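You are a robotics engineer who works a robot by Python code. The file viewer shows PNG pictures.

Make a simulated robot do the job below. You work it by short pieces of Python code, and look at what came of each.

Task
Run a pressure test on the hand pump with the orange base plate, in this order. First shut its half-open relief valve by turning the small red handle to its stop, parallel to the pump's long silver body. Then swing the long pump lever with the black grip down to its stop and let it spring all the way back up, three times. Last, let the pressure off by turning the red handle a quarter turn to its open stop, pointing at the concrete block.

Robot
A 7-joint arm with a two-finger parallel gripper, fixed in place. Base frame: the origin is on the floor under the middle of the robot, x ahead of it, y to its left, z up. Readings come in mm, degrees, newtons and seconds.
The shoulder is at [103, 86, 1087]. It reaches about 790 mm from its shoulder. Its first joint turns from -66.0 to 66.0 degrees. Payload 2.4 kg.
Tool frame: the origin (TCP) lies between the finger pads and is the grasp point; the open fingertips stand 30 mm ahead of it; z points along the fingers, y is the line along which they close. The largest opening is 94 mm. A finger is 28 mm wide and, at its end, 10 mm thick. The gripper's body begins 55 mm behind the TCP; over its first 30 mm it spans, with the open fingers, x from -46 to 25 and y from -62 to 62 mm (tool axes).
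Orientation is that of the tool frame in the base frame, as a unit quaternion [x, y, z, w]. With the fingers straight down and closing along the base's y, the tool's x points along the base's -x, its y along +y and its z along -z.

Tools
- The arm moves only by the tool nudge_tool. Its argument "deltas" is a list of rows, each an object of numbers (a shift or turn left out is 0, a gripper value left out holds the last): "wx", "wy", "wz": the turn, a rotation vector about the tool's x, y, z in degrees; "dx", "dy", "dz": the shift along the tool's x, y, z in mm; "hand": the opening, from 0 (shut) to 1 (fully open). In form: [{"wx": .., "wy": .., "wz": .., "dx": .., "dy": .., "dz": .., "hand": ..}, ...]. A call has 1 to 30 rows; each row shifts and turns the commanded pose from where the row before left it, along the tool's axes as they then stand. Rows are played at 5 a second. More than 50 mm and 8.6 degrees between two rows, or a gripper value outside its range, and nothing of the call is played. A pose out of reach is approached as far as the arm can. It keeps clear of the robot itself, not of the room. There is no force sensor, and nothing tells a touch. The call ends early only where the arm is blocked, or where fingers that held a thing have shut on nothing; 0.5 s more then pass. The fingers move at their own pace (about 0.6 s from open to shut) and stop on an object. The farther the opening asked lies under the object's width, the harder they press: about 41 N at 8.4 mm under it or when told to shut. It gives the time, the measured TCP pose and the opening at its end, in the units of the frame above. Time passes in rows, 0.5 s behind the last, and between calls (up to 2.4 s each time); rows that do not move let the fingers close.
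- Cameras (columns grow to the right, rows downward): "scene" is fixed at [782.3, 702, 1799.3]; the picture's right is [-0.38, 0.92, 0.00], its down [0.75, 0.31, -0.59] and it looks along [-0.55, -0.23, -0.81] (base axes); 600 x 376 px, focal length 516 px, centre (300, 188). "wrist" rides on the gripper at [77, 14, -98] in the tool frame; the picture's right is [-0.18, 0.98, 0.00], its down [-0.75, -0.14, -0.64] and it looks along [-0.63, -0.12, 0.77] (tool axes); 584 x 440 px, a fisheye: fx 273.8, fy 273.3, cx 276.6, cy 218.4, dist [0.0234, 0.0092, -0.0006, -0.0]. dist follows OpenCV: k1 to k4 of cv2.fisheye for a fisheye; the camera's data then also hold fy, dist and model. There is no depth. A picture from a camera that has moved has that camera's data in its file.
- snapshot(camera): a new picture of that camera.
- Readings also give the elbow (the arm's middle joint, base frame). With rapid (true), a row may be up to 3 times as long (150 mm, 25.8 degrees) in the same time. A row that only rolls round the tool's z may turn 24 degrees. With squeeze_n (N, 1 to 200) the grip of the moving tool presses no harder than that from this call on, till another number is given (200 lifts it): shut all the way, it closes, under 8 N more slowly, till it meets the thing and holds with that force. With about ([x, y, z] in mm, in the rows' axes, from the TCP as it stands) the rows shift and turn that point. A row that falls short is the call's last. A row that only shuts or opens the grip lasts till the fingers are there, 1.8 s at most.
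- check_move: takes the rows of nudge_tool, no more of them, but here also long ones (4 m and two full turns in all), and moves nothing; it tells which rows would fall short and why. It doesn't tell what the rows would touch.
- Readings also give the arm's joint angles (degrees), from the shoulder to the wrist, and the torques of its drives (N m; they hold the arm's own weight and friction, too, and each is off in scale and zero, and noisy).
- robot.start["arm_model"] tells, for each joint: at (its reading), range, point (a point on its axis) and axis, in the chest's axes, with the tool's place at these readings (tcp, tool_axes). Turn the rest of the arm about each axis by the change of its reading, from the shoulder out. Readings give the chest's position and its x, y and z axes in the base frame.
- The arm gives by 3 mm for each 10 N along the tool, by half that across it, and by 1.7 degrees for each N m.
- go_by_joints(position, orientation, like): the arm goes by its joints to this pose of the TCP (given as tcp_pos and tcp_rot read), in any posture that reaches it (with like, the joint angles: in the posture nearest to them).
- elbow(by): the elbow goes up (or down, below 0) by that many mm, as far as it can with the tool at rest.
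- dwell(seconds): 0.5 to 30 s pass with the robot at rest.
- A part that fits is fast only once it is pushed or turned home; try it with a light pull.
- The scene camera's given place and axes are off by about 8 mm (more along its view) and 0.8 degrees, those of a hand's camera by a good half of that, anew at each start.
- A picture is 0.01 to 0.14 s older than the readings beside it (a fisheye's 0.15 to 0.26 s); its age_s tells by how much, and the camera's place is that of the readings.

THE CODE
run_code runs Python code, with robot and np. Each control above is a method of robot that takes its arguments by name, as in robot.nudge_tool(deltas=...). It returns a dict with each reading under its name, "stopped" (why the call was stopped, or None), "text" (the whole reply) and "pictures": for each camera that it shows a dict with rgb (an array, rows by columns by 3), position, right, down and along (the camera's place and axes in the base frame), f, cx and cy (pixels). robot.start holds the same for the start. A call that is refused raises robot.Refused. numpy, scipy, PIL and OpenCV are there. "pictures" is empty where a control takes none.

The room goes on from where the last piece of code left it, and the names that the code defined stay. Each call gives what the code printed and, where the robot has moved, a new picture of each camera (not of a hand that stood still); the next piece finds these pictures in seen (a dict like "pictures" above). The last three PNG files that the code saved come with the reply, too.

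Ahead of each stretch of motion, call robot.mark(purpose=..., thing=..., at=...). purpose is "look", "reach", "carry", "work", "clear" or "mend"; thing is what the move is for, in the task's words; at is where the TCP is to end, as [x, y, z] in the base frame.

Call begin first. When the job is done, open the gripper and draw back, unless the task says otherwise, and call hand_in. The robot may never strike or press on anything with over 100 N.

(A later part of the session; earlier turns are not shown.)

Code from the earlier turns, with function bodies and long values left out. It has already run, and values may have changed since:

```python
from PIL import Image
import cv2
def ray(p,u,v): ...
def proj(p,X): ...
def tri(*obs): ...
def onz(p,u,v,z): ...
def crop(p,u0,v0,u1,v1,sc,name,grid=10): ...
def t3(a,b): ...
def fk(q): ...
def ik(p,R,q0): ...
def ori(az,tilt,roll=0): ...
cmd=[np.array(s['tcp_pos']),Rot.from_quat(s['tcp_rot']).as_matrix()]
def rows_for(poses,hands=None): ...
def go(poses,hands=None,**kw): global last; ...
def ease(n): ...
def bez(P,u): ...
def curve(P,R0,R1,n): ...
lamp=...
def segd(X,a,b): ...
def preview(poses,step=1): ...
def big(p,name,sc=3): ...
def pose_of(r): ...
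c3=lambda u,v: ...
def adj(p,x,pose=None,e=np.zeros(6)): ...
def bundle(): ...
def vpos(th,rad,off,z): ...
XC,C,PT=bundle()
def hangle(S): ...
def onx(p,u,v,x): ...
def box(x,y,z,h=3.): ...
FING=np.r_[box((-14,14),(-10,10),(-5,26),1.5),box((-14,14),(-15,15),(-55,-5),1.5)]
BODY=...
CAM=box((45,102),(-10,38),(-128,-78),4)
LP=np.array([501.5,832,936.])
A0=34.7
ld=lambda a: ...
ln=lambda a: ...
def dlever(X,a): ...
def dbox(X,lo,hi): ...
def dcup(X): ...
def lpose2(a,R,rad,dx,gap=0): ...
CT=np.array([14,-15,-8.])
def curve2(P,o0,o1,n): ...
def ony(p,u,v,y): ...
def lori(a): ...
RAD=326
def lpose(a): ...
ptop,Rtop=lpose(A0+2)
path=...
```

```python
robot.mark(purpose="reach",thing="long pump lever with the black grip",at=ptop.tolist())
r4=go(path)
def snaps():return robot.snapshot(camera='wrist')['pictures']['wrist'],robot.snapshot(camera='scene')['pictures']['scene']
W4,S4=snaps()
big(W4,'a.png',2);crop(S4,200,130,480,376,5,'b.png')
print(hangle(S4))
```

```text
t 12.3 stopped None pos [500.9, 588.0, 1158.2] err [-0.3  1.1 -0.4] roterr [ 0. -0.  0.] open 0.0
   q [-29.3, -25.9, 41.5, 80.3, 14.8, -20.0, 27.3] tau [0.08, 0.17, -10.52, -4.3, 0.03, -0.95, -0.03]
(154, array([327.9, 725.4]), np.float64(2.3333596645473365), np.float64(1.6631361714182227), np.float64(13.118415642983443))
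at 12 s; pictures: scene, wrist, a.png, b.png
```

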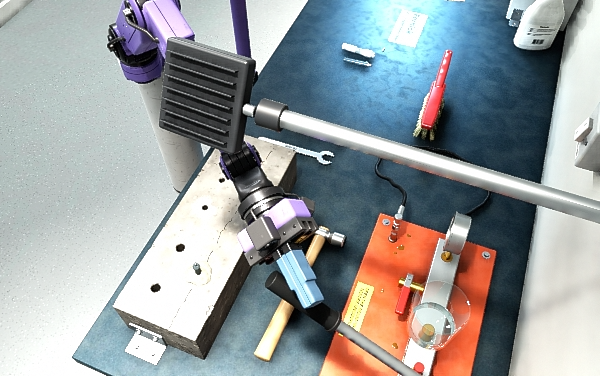

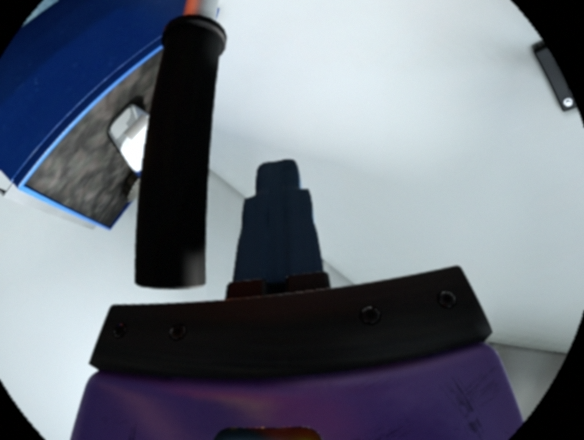

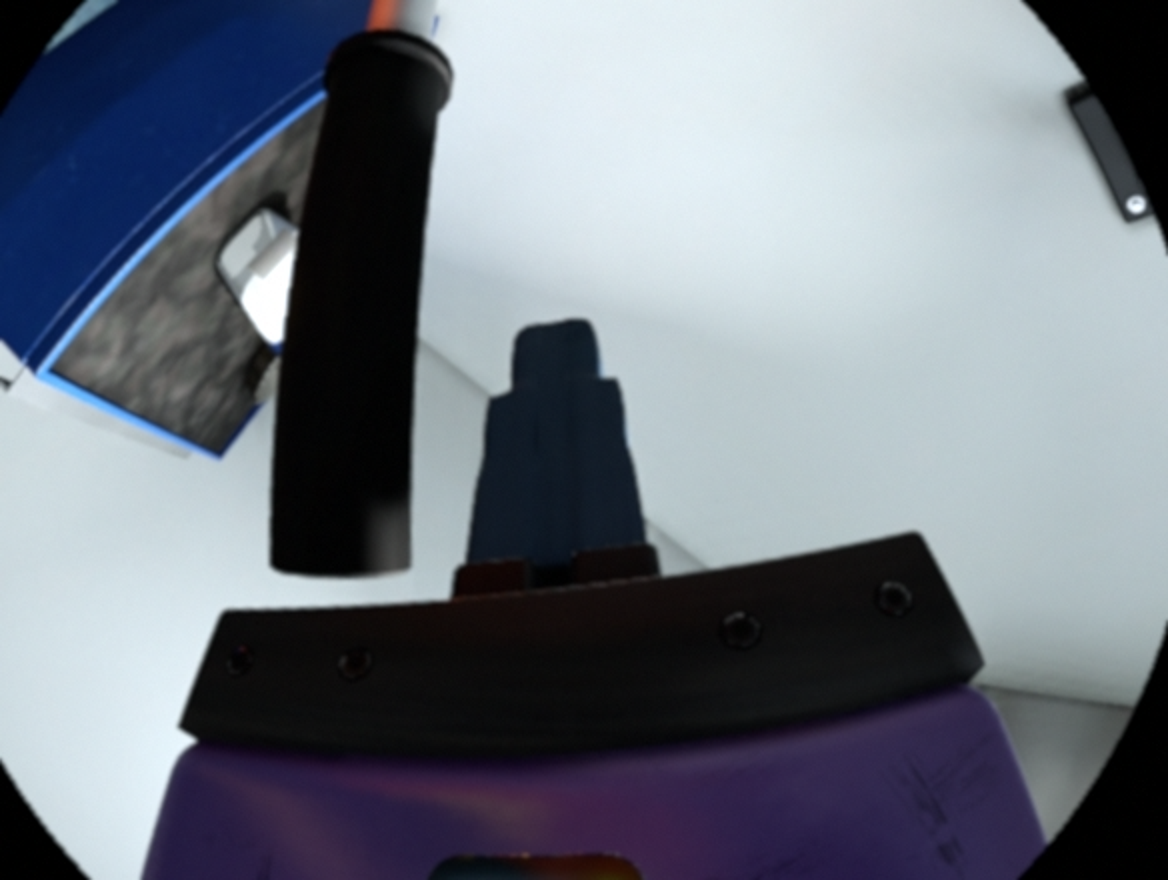

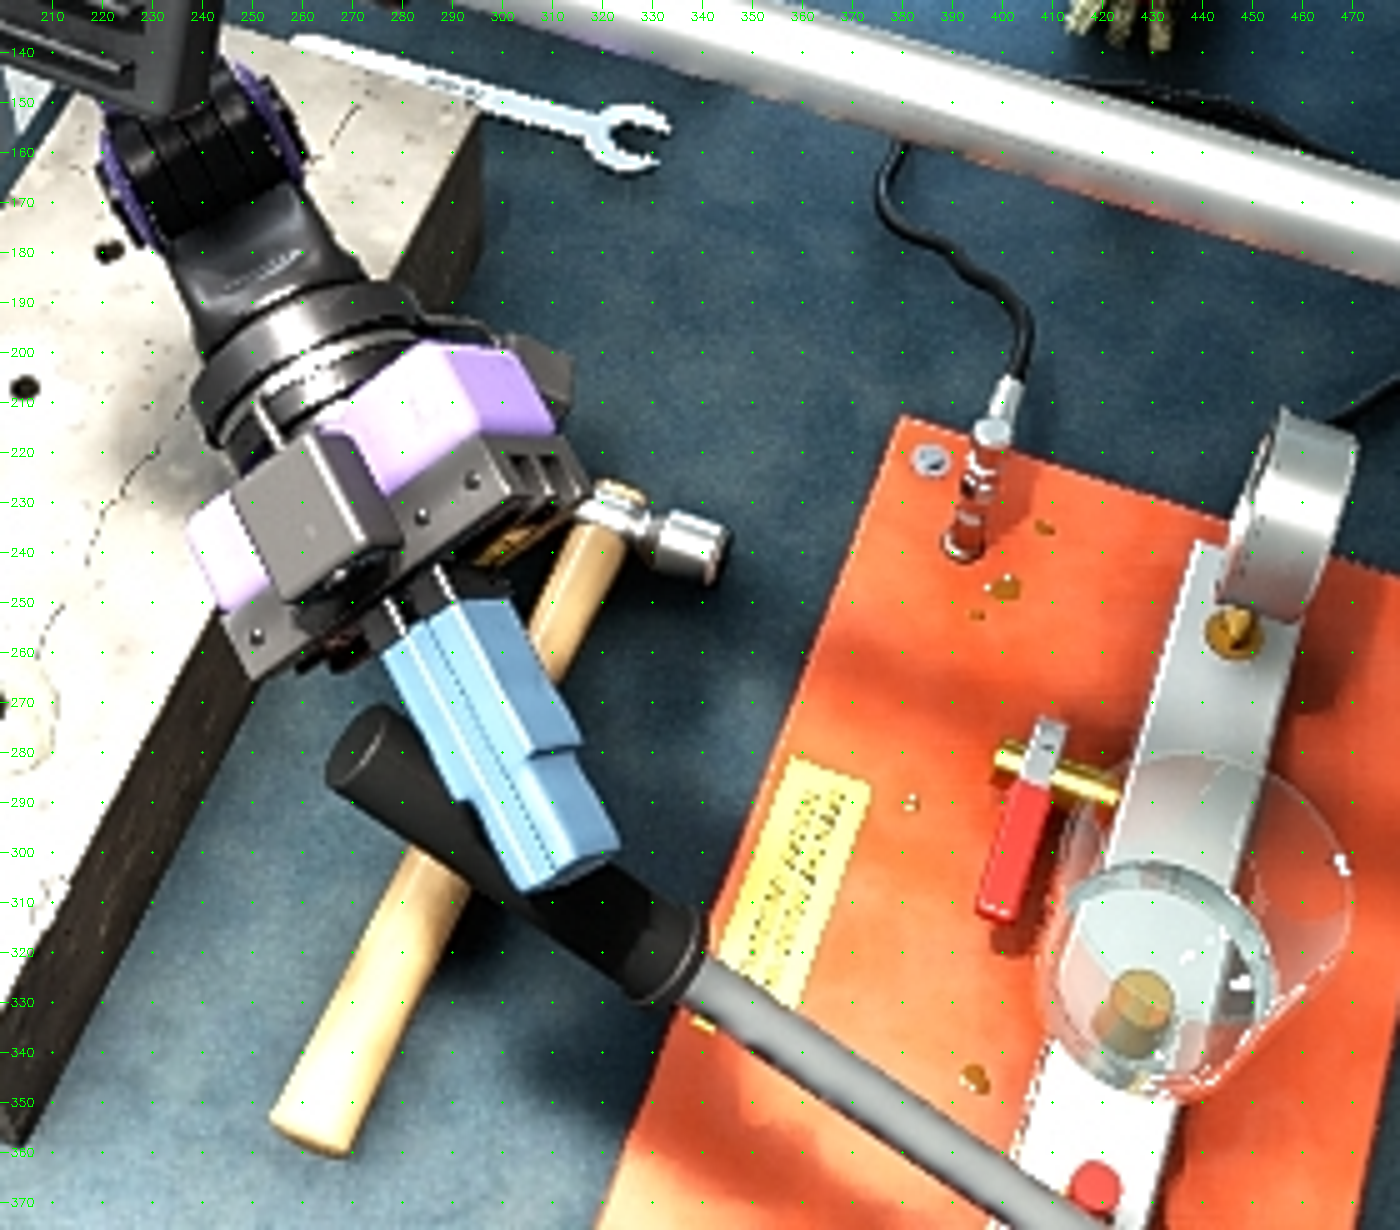

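```python
c4=adj(W4,XC,pose_of(r4))
print(tri((c4,170.5,283),(C['S'],270.8,278.8),(C['W1'],45.5,431)),tri((c4,194.5,40),(C['S'],333.5,321.5)))
print(LP+354*ld(A0),LP+238*ld(A0),proj(c4,LP+354*ld(A0)),proj(c4,LP+238*ld(A0)))
AT=np.linspace(-15,45,601);LT=np.array([lpose(a)[0] for a in AT])
def lever_from_tcp(r):
    p,R=pose_of(r);X=p+FING@R.T;lo,hi=-30,np.degrees(np.arctan2(p[2]-LP[2],LP[1]-p[1]))
    for _ in range(16):
        m=(lo+hi)/2
        if dlever(X,m).min()>0:lo=m
        else:hi=m
    return round(lo,2),FING[dlever(X,lo).argmin()]
print(lever_from_tcp(r4))
```

```text
(array([ 501.4,  539.3, 1136.9]), [2.3, 1.4, 1.1]) (array([ 501.8,  634.6, 1069.9]), [1.4, 1.4])
[ 501.5  541.  1137.5] [ 501.5  636.3 1071.5] [176.8 275.2] [201.1  37.8]
(np.float64(36.78), array([ 14., -15.,  -5.]))
at 12 s; pictures: none, as the robot has not moved
```

```python
acur=A0+2
def swing(a1,n):
    global acur
    poses=[lpose(acur+(a1-acur)*u) for u in ease(n)];acur=a1
    robot.mark(purpose="work",thing="long pump lever with the black grip",at=poses[-1][0].tolist())
    r=go(poses);print('   lever',lever_from_tcp(r));return r
r5=swing(9,10)
W5,S5=snaps();big(W5,'a.png',2);crop(S5,150,130,480,376,4,'b.png')
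```

```text
t 14.5 stopped None pos [512.9, 526.7, 1020.8] err [-1.2  2.3  6. ] roterr [ 0.4 -0.2  0.1] open 0.0
   q [-22.0, -30.2, 51.1, 90.8, 8.7, -32.2, 34.5] tau [1.81, 1.16, -4.33, -0.19, 0.21, 0.72, -0.03]
   lever (np.float64(10.02), array([ 14. , -15. ,  -6.5]))
at 15 s; pictures: scene, wrist, a.png, b.png
```

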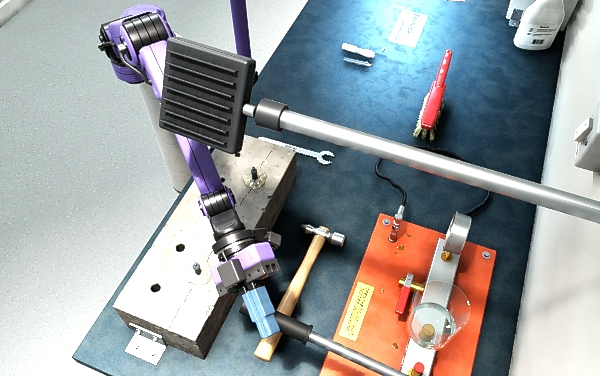

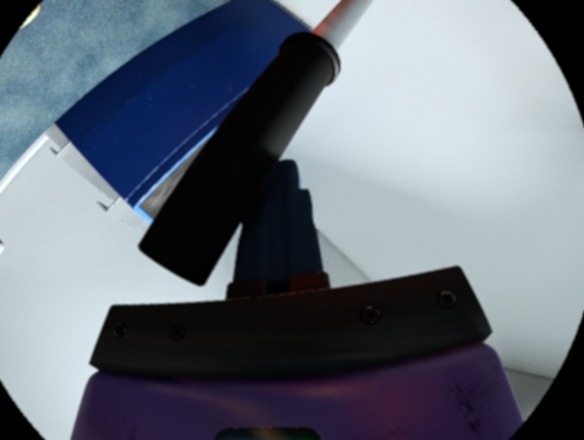

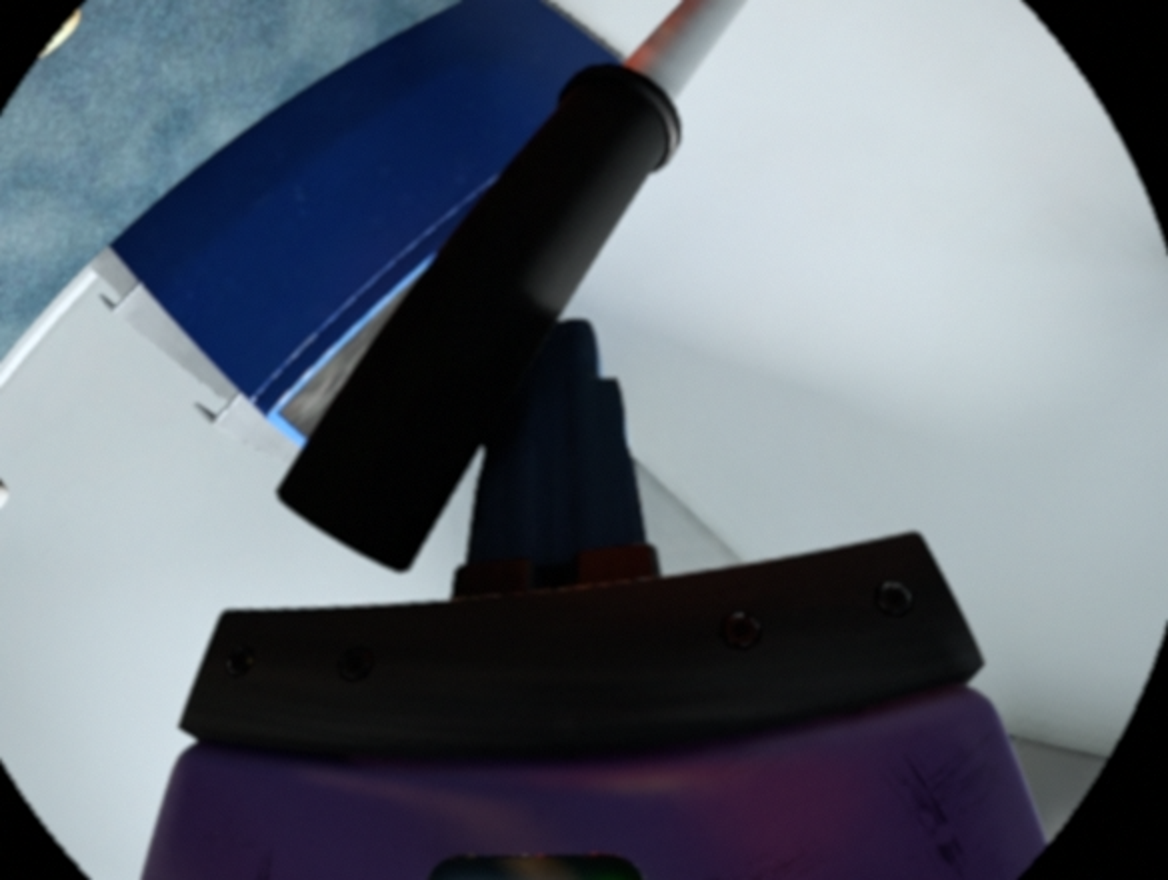

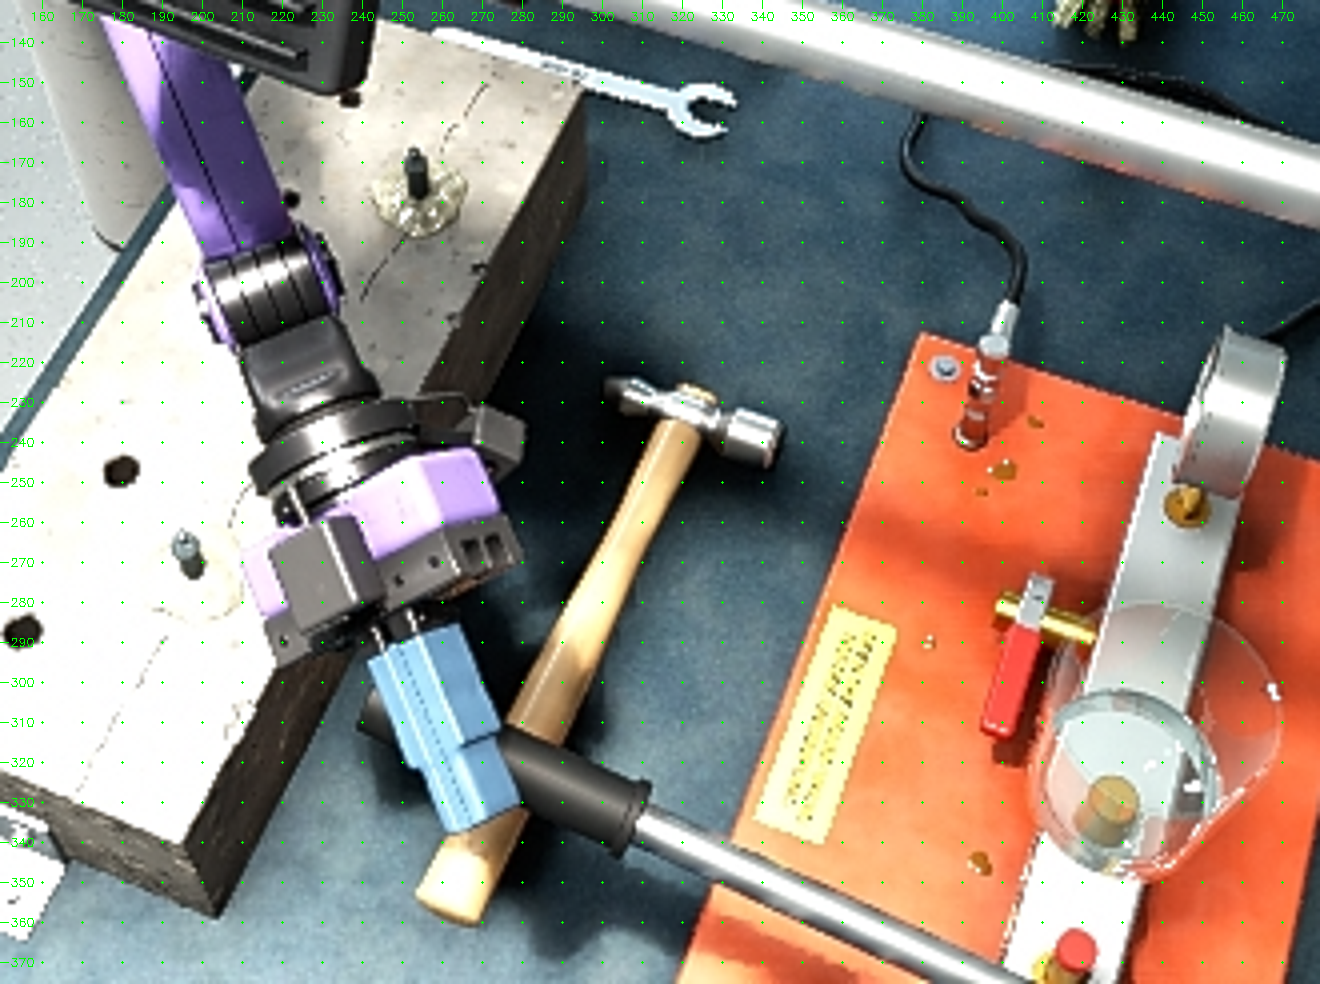

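```python
for a in (5,1.5,-2):
    r6=swing(a,2)
    lag=lever_from_tcp(r6)[0]-a
    if lag>2.0 or r6['stopped']:break
W6,S6=snaps();big(W6,'a.png',2);crop(S6,150,130,480,376,4,'b.png')
```

```text
t 15.3 stopped None pos [516.2, 523.3, 997.8] err [0.5 2.1 6.4] roterr [ 0.2 -0.2  0.2] open 0.0
   q [-21.9, -29.9, 53.8, 90.1, 8.6, -32.9, 34.7] tau [0.81, 0.34, -3.56, 0.49, 0.22, 0.94, -0.03]
   lever (np.float64(6.19), array([ 14. , -15. ,  -9.5]))
t 16.0 stopped None pos [517.8, 521.1, 977.5] err [0.8 1.4 6.7] roterr [ 0.4 -0.2  0.3] open 0.0
   q [-22.1, -29.6, 56.5, 89.2, 8.6, -33.8, 34.8] tau [1.68, 0.36, -3.29, 0.59, 0.14, 0.85, 0.03]
   lever (np.float64(2.76), array([ 14. , -15. , -11.1]))
t 16.8 stopped None pos [519.0, 520.5, 959.1] err [1.  1.1 9. ] roterr [ 0.3 -0.6 -0.2] open 0.0
   q [-22.6, -29.0, 59.0, 88.0, 9.4, -34.2, 34.3] tau [-0.45, 0.17, -1.12, 2.04, 0.25, 1.78, 0.0]
   lever (np.float64(-0.33), array([ 14. , -15. , -11.1]))
at 17 s; pictures: scene, wrist, a.png, b.png
```

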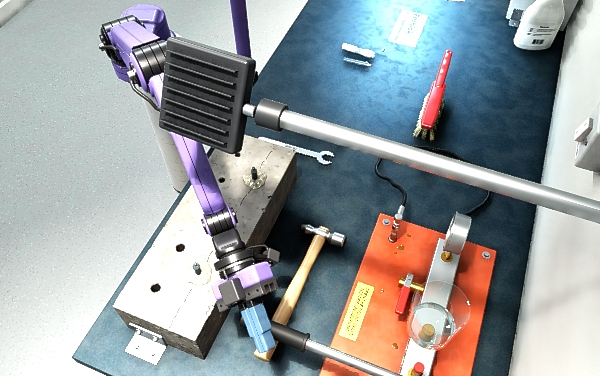

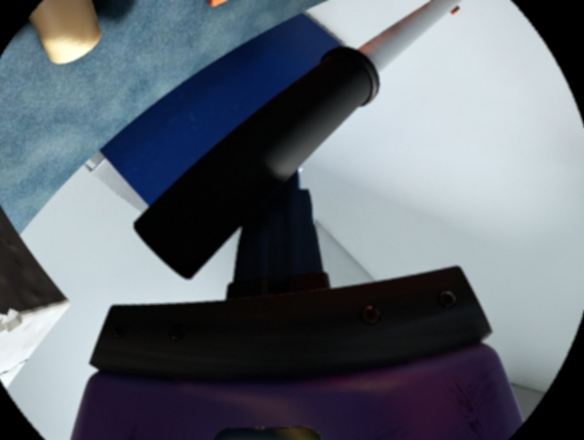

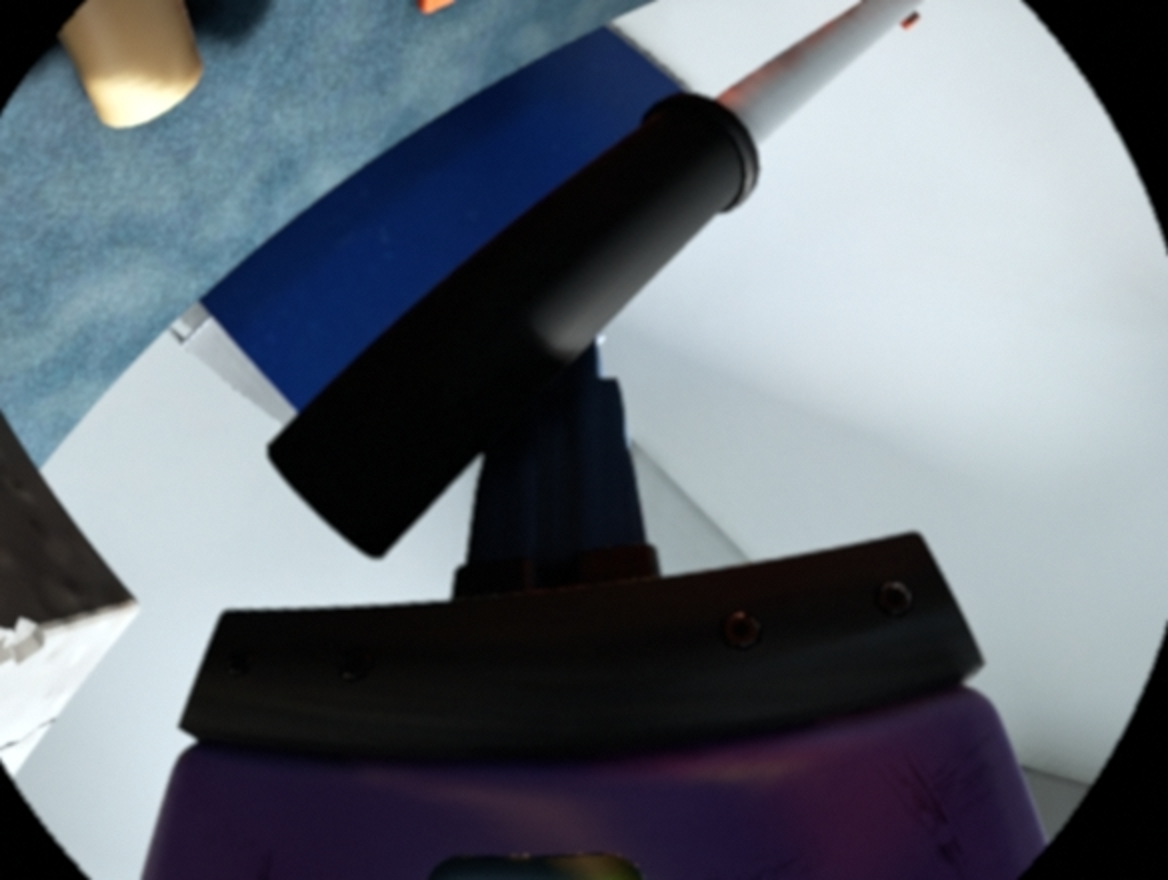

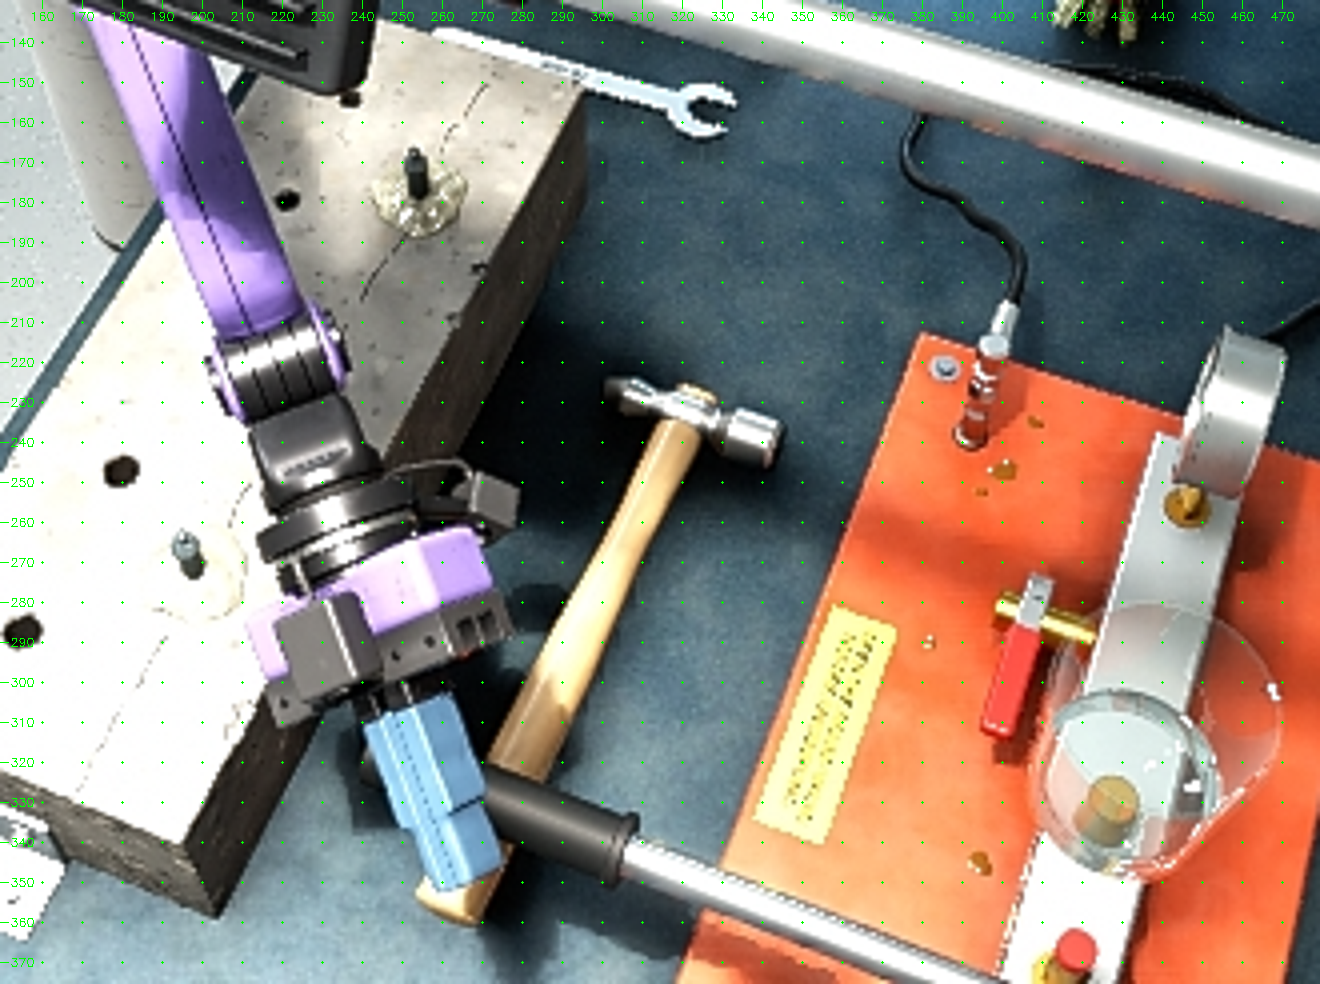

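```python
r7=swing(-3.3,1)
```

```text
t 17.3 stopped None pos [520.1, 520.0, 956.4] err [ 1.7  0.4 14. ] roterr [ 0.7 -0.2 -0.2] open 0.0
   q [-22.5, -28.9, 59.3, 87.4, 9.1, -33.5, 34.8] tau [-0.45, 0.2, 5.29, 4.97, 0.25, 3.43, 0.0]
   lever (np.float64(-0.68), array([ 14. , -15. , -12.6]))
at 17 s; pictures: scene, wrist
```

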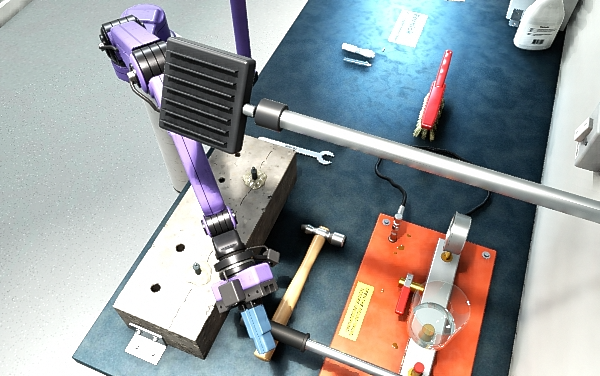

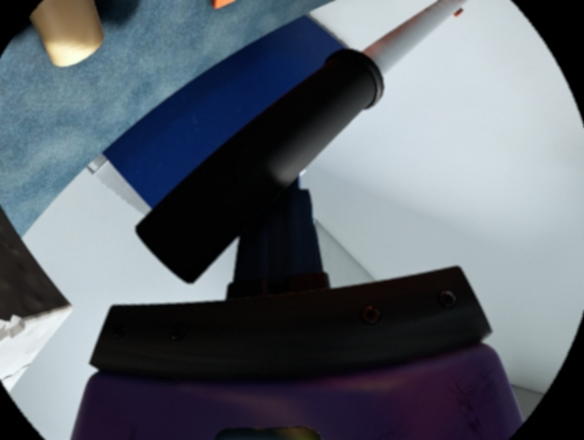

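```python
W7,S7=snaps()
r8=swing(A0+2,10)
W8,S8=snaps()
def shift(Sa,Sb,box):
    u0,v0,u1,v1=box;g=lambda S:cv2.GaussianBlur(cv2.cvtColor(S['rgb'],cv2.COLOR_RGB2GRAY).astype(np.float32),(0,0),.8)[v0:v1,u0:u1]
    cc,M=cv2.findTransformECC(g(Sa),g(Sb),np.eye(2,3,dtype=np.float32),cv2.MOTION_TRANSLATION);return round(cc,3),np.round(M[:,2],2).tolist()
print('bottom, last step',shift(S6,S7,(285,326,322,356)))
print('top vs before',shift(S4,S8,(322,305,350,338)),shift(W4,W8,(125,230,220,298)))
Image.fromarray(np.hstack([W4['rgb'],W8['rgb']])).save('a.png')
```

```text
t 19.6 stopped None pos [500.4, 588.4, 1158.1] err [-0.8  1.5 -0.5] roterr [-0.1  0.2  0.1] open 0.0
   q [-29.0, -26.2, 41.4, 80.4, 14.9, -19.9, 27.2] tau [0.2, 0.05, -10.03, -4.38, 0.02, -1.15, -0.02]
   lever (np.float64(36.85), array([ 14., -15.,  -5.]))
bottom, last step (1.0, [-0.0, 0.019999999552965164])
top vs before (1.0, [-0.029999999329447746, -0.05000000074505806]) (0.982, [12.380000114440918, -4.909999847412109])
at 20 s; pictures: scene, wrist, a.png
```

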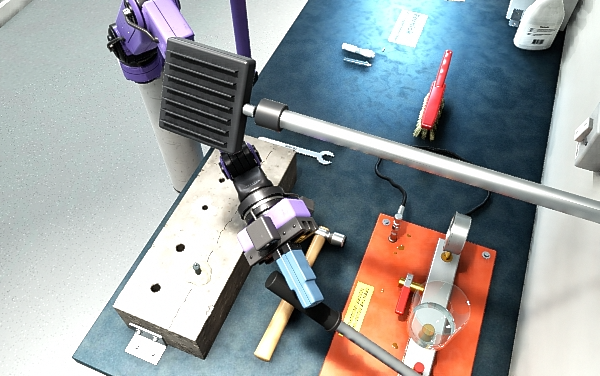

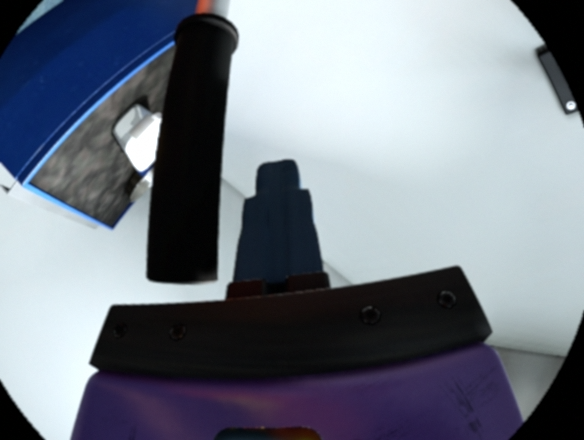

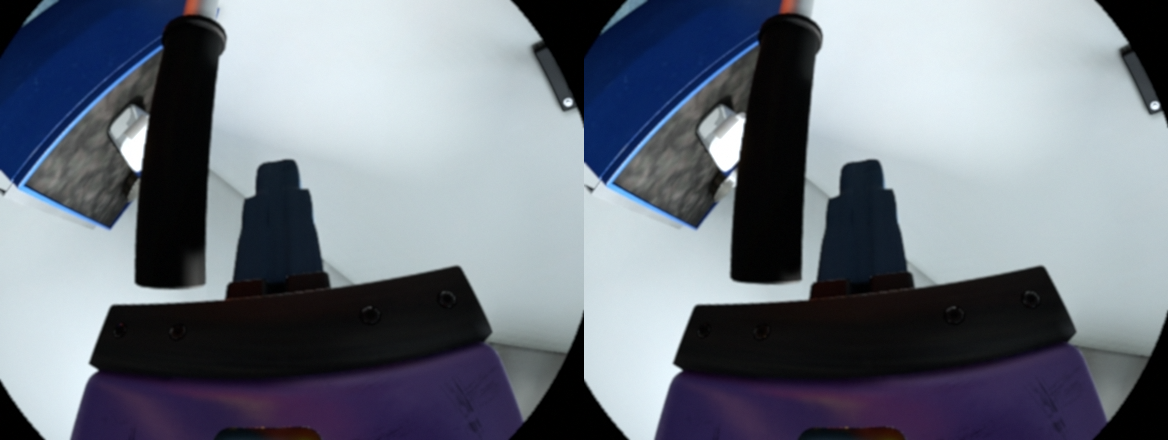

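```python
r9=swing(-2.9,11)
W9,S9=snaps()
print('vs stop',shift(S7,S9,(285,326,322,356)))
```

```text
t 22.2 stopped None pos [520.9, 519.9, 958.4] err [ 2.6  0.4 13.7] roterr [ 0.8 -0.5  0.2] open 0.0
   q [-25.5, -25.0, 58.8, 88.7, 7.1, -34.5, 36.1] tau [-0.97, -0.86, 2.7, 3.81, 0.06, 2.66, 0.05]
   lever (np.float64(-0.25), array([ 14. , -15. , -14.1]))
vs stop (0.999, [-0.009999999776482582, -0.12999999523162842])
at 22 s; pictures: scene, wrist
```

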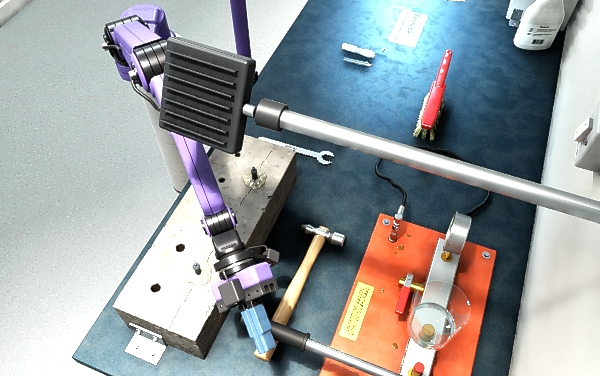

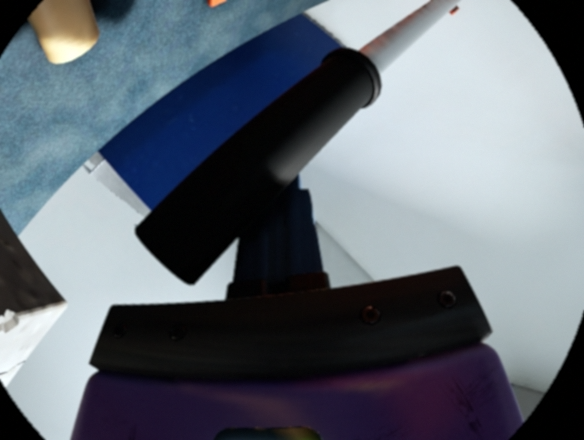

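```python
W9,S9=snaps()
print('vs stop',shift(S7,S9,(285,326,322,356)),shift(S7,seen['scene'],(285,326,322,356)),shift(S7,S9,(312,336,380,372)),shift(S7,S6,(312,336,380,372)))
print('px per degree',proj(C['S'],LP+238*ld(1))-proj(C['S'],LP+238*ld(0)))
```

```text
vs stop (0.999, [-0.029999999329447746, -0.12999999523162842]) (0.999, [-0.009999999776482582, -0.12999999523162842]) (0.998, [-0.009999999776482582, -0.11999999731779099]) (1.0, [0.0, -0.009999999776482582])
px per degree [ 0.  -0.8]
at 22 s; pictures: none, as the robot has not moved
```

```python
r10=swing(-3.7,1)
W10,S10=snaps()
sh=shift(S7,S10,(285,326,322,356));print('vs stop',sh)
if sh[1][1]>-0.08:
    r11=swing(A0+2,10)
    W11,S11=snaps();print('top vs before',shift(S4,S11,(322,305,350,338)))
```

```text
t 22.6 stopped None pos [521.1, 521.0, 956.5] err [ 2.6  1.3 16.5] roterr [ 0.6 -0.5  0.2] open 0.0
   q [-25.6, -24.9, 59.0, 88.2, 7.0, -33.7, 36.0] tau [-1.13, -0.54, 5.06, 5.29, 0.2, 3.4, 0.01]
   lever (np.float64(-0.53), array([ 14. , -15. , -14.1]))
vs stop (1.0, [0.0, 0.009999999776482582])
t 24.9 stopped None pos [501.4, 586.5, 1159.7] err [ 0.2 -0.4  1.1] roterr [0.2 0.1 0. ] open 0.0
   q [-31.7, -22.8, 41.1, 81.1, 13.1, -20.3, 28.8] tau [0.48, -0.44, -10.16, -4.38, -0.11, -1.09, 0.03]
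   lever (np.float64(36.8), array([ 14. , -15. ,  -6.5]))
top vs before (1.0, [-0.0, 0.029999999329447746])
at 25 s; pictures: scene, wrist
```

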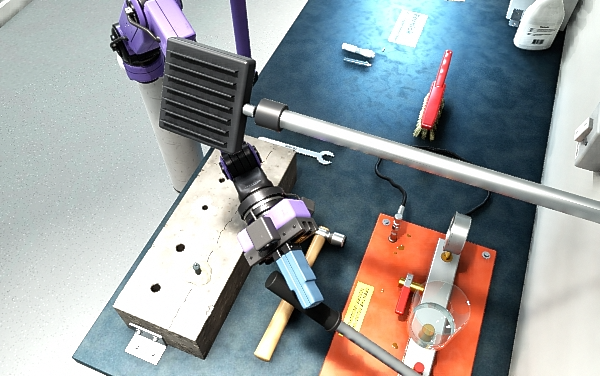

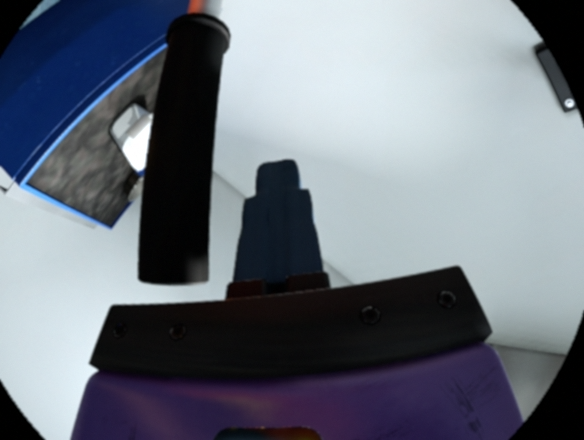

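```python
r12=swing(-4.8,12)
W12,S12=snaps()
sh=shift(S7,S12,(285,326,322,356));print('vs stop',sh)
if sh[1][1]>-0.08 and not r12['stopped']:
    r13=swing(A0+2,10)
    W13,S13=snaps();print('top vs before',shift(S4,S13,(322,305,350,338)))
```

```text
t 27.7 stopped None pos [521.4, 520.8, 954.7] err [ 2.7  0.8 21.2] roterr [ 0.6 -0.5 -0. ] open 0.0
   q [-25.1, -25.4, 59.5, 87.5, 7.5, -33.3, 35.6] tau [-1.27, -1.47, 10.24, 8.16, 0.07, 4.85, 0.05]
   lever (np.float64(-0.81), array([ 14. , -15. , -14.1]))
vs stop (1.0, [0.0, 0.009999999776482582])
t 30.1 stopped None pos [500.5, 586.7, 1159.1] err [-0.7 -0.2  0.5] roterr [0.  0.1 0.1] open 0.0
   q [-31.1, -23.5, 41.2, 80.8, 12.8, -19.9, 29.0] tau [0.11, -0.03, -10.24, -4.32, 0.08, -1.16, -0.04]
   lever (np.float64(36.8), array([ 14., -15.,  -5.]))
top vs before (1.0, [-0.009999999776482582, 0.029999999329447746])
at 30 s; pictures: scene, wrist
```

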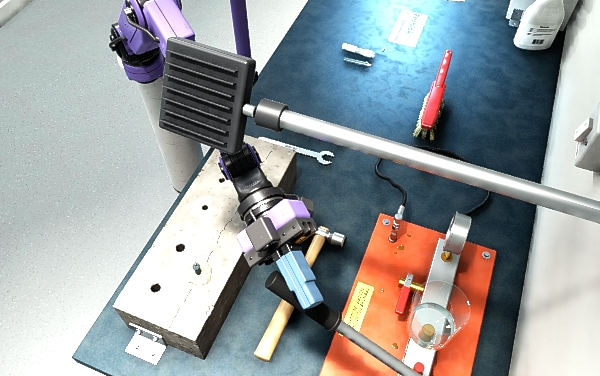

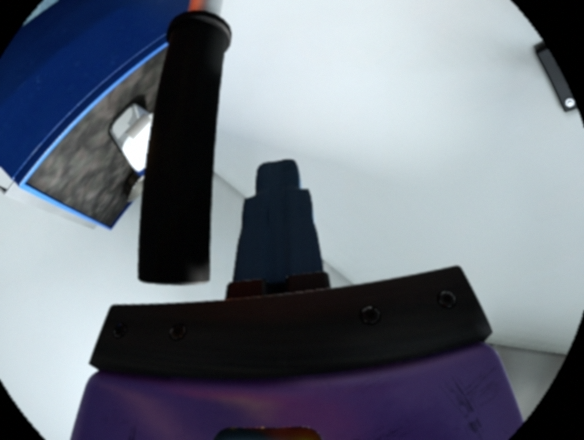

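```python
print(hangle(S13),shift(S4,S13,(392,270,416,318)))
PV=np.array([280.8,724.3])
F30=np.r_[box((-14,14),(-10,10),(-5,29),1.),box((-14,14),(-15,15),(-55,-5),1.5)]
def dhandle(X,th):
    t=np.radians(th);u=np.array([np.cos(t),np.sin(t)]);n=np.array([-np.sin(t),np.cos(t)]);Q=X[:,:2]-PV
    return dbox(np.c_[Q@u,Q@n,X[:,2]],(-9,-7.5,854.5),(78,7.5,862))
RO=ori(68,39)
def hook(th,rad,z,gap=0):
    lo,hi=-12,50
    for _ in range(14):
        m=(lo+hi)/2
        if dhandle(vpos(th,rad,m,z)+F30@RO.T,th).min()>0:hi=m
        else:lo=m
    return vpos(th,rad,hi+gap,z)
cpl=tri((C['S'],392.3,238),(C['W1'],381,38))[0];print('coupling',cpl)
def clear(p,R,th):
    X=p+np.r_[F30,BODY,CAM]@R.T
    return 'cup %.0f body %.1f gauge %.0f valve %.0f handle %.1f lever %.0f coupling %.0f low %.0f'%(dcup(X).min(),dbox(X,(162,757,810),(530,807,850)).min(),dbox(X,(163,765,880),(237,798,960)).min(),dbox(X,(271,702,822),(291,757,842)).min(),dhandle(X,th).min(),dlever(X,A0).min(),dbox(X,(cpl[0]-40,cpl[1]-10,810),(cpl[0]+10,cpl[1]+10,940)).min(),X[:,2].min())
for th,rad,z,gap in [(0,30,880,4),(0,34,880,4),(0,38,880,4),(0,34,880,0),(-15,38,875,0),(-45,50,870,0),(-90,62,868,0)]:
    p=hook(th,rad,z,gap);X=p+F30@RO.T;d=dhandle(X,th);print(th,p,clear(p,RO,th),'contact',F30[d.argmin()],'r %.0f'%np.linalg.norm(X[d.argmin(),:2]-PV))
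ph=hook(0,34,880,4)
path=curve2([cmd[0],cmd[0]+[-90,-15,25],(300,590,1100),ph+[-22,-45,140],ph+[-3,-5,50],ph],(50,np.interp(A0+2,[A0,50],[77,81]),40),(68,39,0),18)
preview(path,2)
for p,R in path:print(clear(p,R,0))
print(robot.check_move(deltas=rows_for(path))['text'])
```

```text
(135, array([326.6, 725.9]), np.float64(4.061343930846449), np.float64(2.3025230684280342), np.float64(13.20933327028759)) (1.0, [0.0, -0.0])
coupling [175.2 666.5 810. ]
0 [310.8 742.6 880. ] cup 11 body 1.5 gauge 24 valve 15 handle 3.1 lever 154 coupling 44 low 849 contact [ 14. -10.   9.] r 39
0 [314.8 742.6 880. ] cup 7 body 1.5 gauge 27 valve 19 handle 3.1 lever 150 coupling 48 low 849 contact [ 14. -10.   9.] r 42
0 [318.8 742.6 880. ] cup 3 body 1.5 gauge 31 valve 22 handle 3.1 lever 146 coupling 52 low 849 contact [ 14. -10.   9.] r 46
0 [314.8 738.6 880. ] cup 9 body 4.1 gauge 30 valve 19 handle 0.0 lever 151 coupling 48 low 849 contact [ 14. -10.  12.] r 43
-15 [321.6 729.7 875. ] cup 9 body 6.2 gauge 41 valve 24 handle 0.0 lever 149 coupling 54 low 844 contact [ 14. -10.   6.] r 48
-45 [331.7 704.5 870. ] cup 25 body 22.6 gauge 67 valve 32 handle 0.0 lever 151 coupling 65 low 839 contact [14. 10. -1.] r 46
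-90 [302.4 662.3 868. ] cup 75 body 64.1 gauge 97 valve 19 handle 0.0 lever 188 coupling 52 low 837 contact [14. 10. -3.] r 70
0 [ 498.   586.4 1159.4] e0.0 [-31.5 -23.3  40.4  81.7  13.3 -19.8  28.1] wr [ 374.3  438.1 1203.1] lamp: fore 83 hand 90
2 [ 472.2  583.6 1162.4] e0.0 [-32.9 -23.4  36.4  86.6  14.2 -18.4  25. ] wr [ 353.6  433.7 1213.8] lamp: fore 91 hand 89
4 [ 424.2  585.6 1153.6] e0.0 [-35.8 -23.7  31.9  93.4  14.7 -16.4  20.2] wr [ 317.3  432.3 1219.1] lamp: fore 115 hand 107
6 [ 369.9  603.6 1121.1] e0.0 [-40.  -23.9  32.   96.6  14.  -13.8  14.8] wr [ 280.7  448.1 1205.2] lamp: fore 154 hand 150
8 [ 329.5  639.5 1069. ] e0.0 [-45.8 -21.4  39.   91.9  12.7  -9.4   8.7] wr [ 257.8  487.1 1173.1] lamp: fore 178 hand 192
10 [ 310.9  681.8 1009.8] e0.0 [-54.8 -13.1  50.1  80.1  10.8  -1.9   2.6] wr [ 251.3  538.3 1132.5] lamp: fore 196 hand 232
12 [308.4 716.7 953.6] e0.0 [-62.4  -5.   63.   63.    4.4   8.1   2.2] wr [ 255.8  584.6 1091.3] lamp: fore 219 hand 266
14 [312.1 736.4 908.7] e0.0 [-64.   -3.5  75.3  44.6   1.5  18.5   0.7] wr [ 263.4  614.3 1056.7] lamp: fore 249 hand 295
16 [314.6 742.2 883.3] e0.0 [-64.   -3.5  83.4  31.7   0.7  25.6  -0.7] wr [ 267.6  625.9 1036.5] lamp: fore 269 hand 312
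17 [314.8 742.6 880. ] e0.0 [-64.   -3.5  84.6  29.8   0.6  26.7  -0.9] wr [ 268.1  627.  1033.8] lamp: fore 272 hand 315
max step 38.25133444503656 5.9735315667149145
cup 211 body 319.7 gauge 281 valve 311 handle 287.5 lever 12 coupling 271 low 1094
cup 215 body 324.2 gauge 280 valve 312 handle 290.9 lever 17 coupling 267 low 1096
cup 222 body 327.1 gauge 278 valve 313 handle 295.4 lever 26 coupling 260 low 1099
cup 215 body 325.2 gauge 274 valve 312 handle 299.1 lever 37 coupling 249 low 1098
cup 201 body 317.6 gauge 268 valve 308 handle 299.2 lever 52 coupling 233 low 1093
cup 182 body 302.6 gauge 259 valve 300 handle 278.4 lever 72 coupling 213 low 1083
cup 159 body 279.9 gauge 235 valve 280 handle 252.3 lever 94 coupling 190 low 1068
cup 132 body 250.6 gauge 197 valve 245 handle 222.3 lever 111 coupling 164 low 1048
cup 104 body 216.8 gauge 159 valve 210 handle 189.2 lever 125 coupling 136 low 1026
cup 76 body 180.4 gauge 124 valve 174 handle 154.3 lever 134 coupling 107 low 1002
cup 45 body 144.1 gauge 96 valve 141 handle 120.1 lever 139 coupling 80 low 978
cup 27 body 109.6 gauge 80 valve 111 handle 88.3 lever 146 coupling 58 low 950
cup 18 body 78.3 gauge 71 valve 83 handle 60.5 lever 146 coupling 46 low 923
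cup 12 body 51.2 gauge 47 valve 58 handle 36.1 lever 146 coupling 44 low 898
cup 9 body 29.2 gauge 32 valve 39 handle 17.8 lever 147 coupling 46 low 877
cup 7 body 13.0 gauge 29 valve 26 handle 9.6 lever 148 coupling 48 low 862
cup 7 body 4.2 gauge 28 valve 20 handle 4.8 lever 149 coupling 48 low 852
cup 7 body 1.5 gauge 27 valve 19 handle 3.1 lever 150 coupling 48 low 849
every row is in reach
at 30 s; pictures: scene, wrist
```

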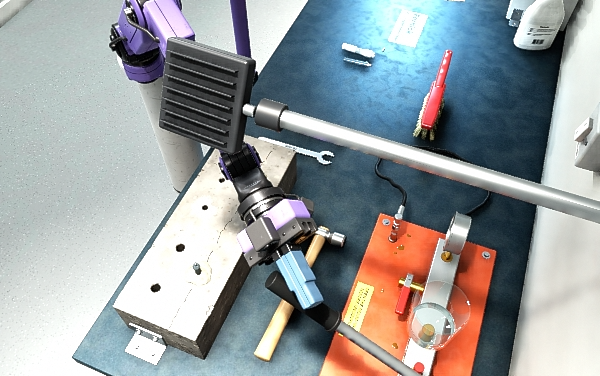

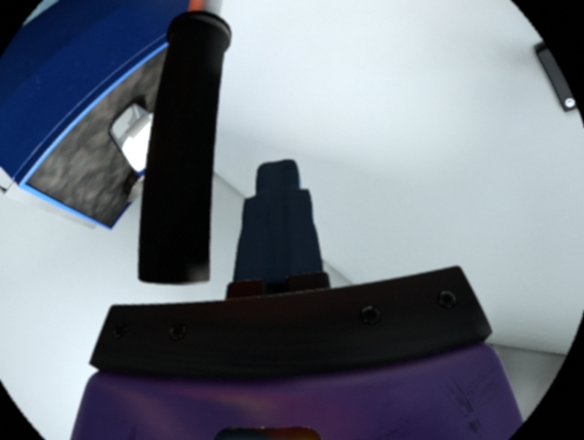

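```python
ph=hook(0,31,882,4)
path=curve2([cmd[0],cmd[0]+[-90,-15,22],(300,590,1100),ph+[-22,-45,140],ph+[-3,-6,50],ph],(50,np.interp(A0+2,[A0,50],[77,81]),40),(68,39,0),19)
print(ph,clear(ph,RO,0))
robot.mark(purpose="reach",thing="small red handle of the relief valve",at=ph.tolist())
r14=go(path)
W14,S14=snaps();big(W14,'a.png');crop(S14,320,200,480,350,8,'b.png')
```

```text
[311.8 740.9 882. ] cup 10 body 4.1 gauge 26 valve 17 handle 2.9 lever 152 coupling 46 low 851
t 34.4 stopped None pos [311.9, 741.3, 883.4] err [0.1 0.4 1.4] roterr [0.2 0.1 0.1] open 0.0
   q [-53.1, -17.3, 85.1, 28.3, -2.8, 27.5, 4.4] tau [-0.03, -0.04, -12.16, -4.13, 0.1, -0.78, -0.04]
at 34 s; pictures: scene, wrist, a.png, b.png
```

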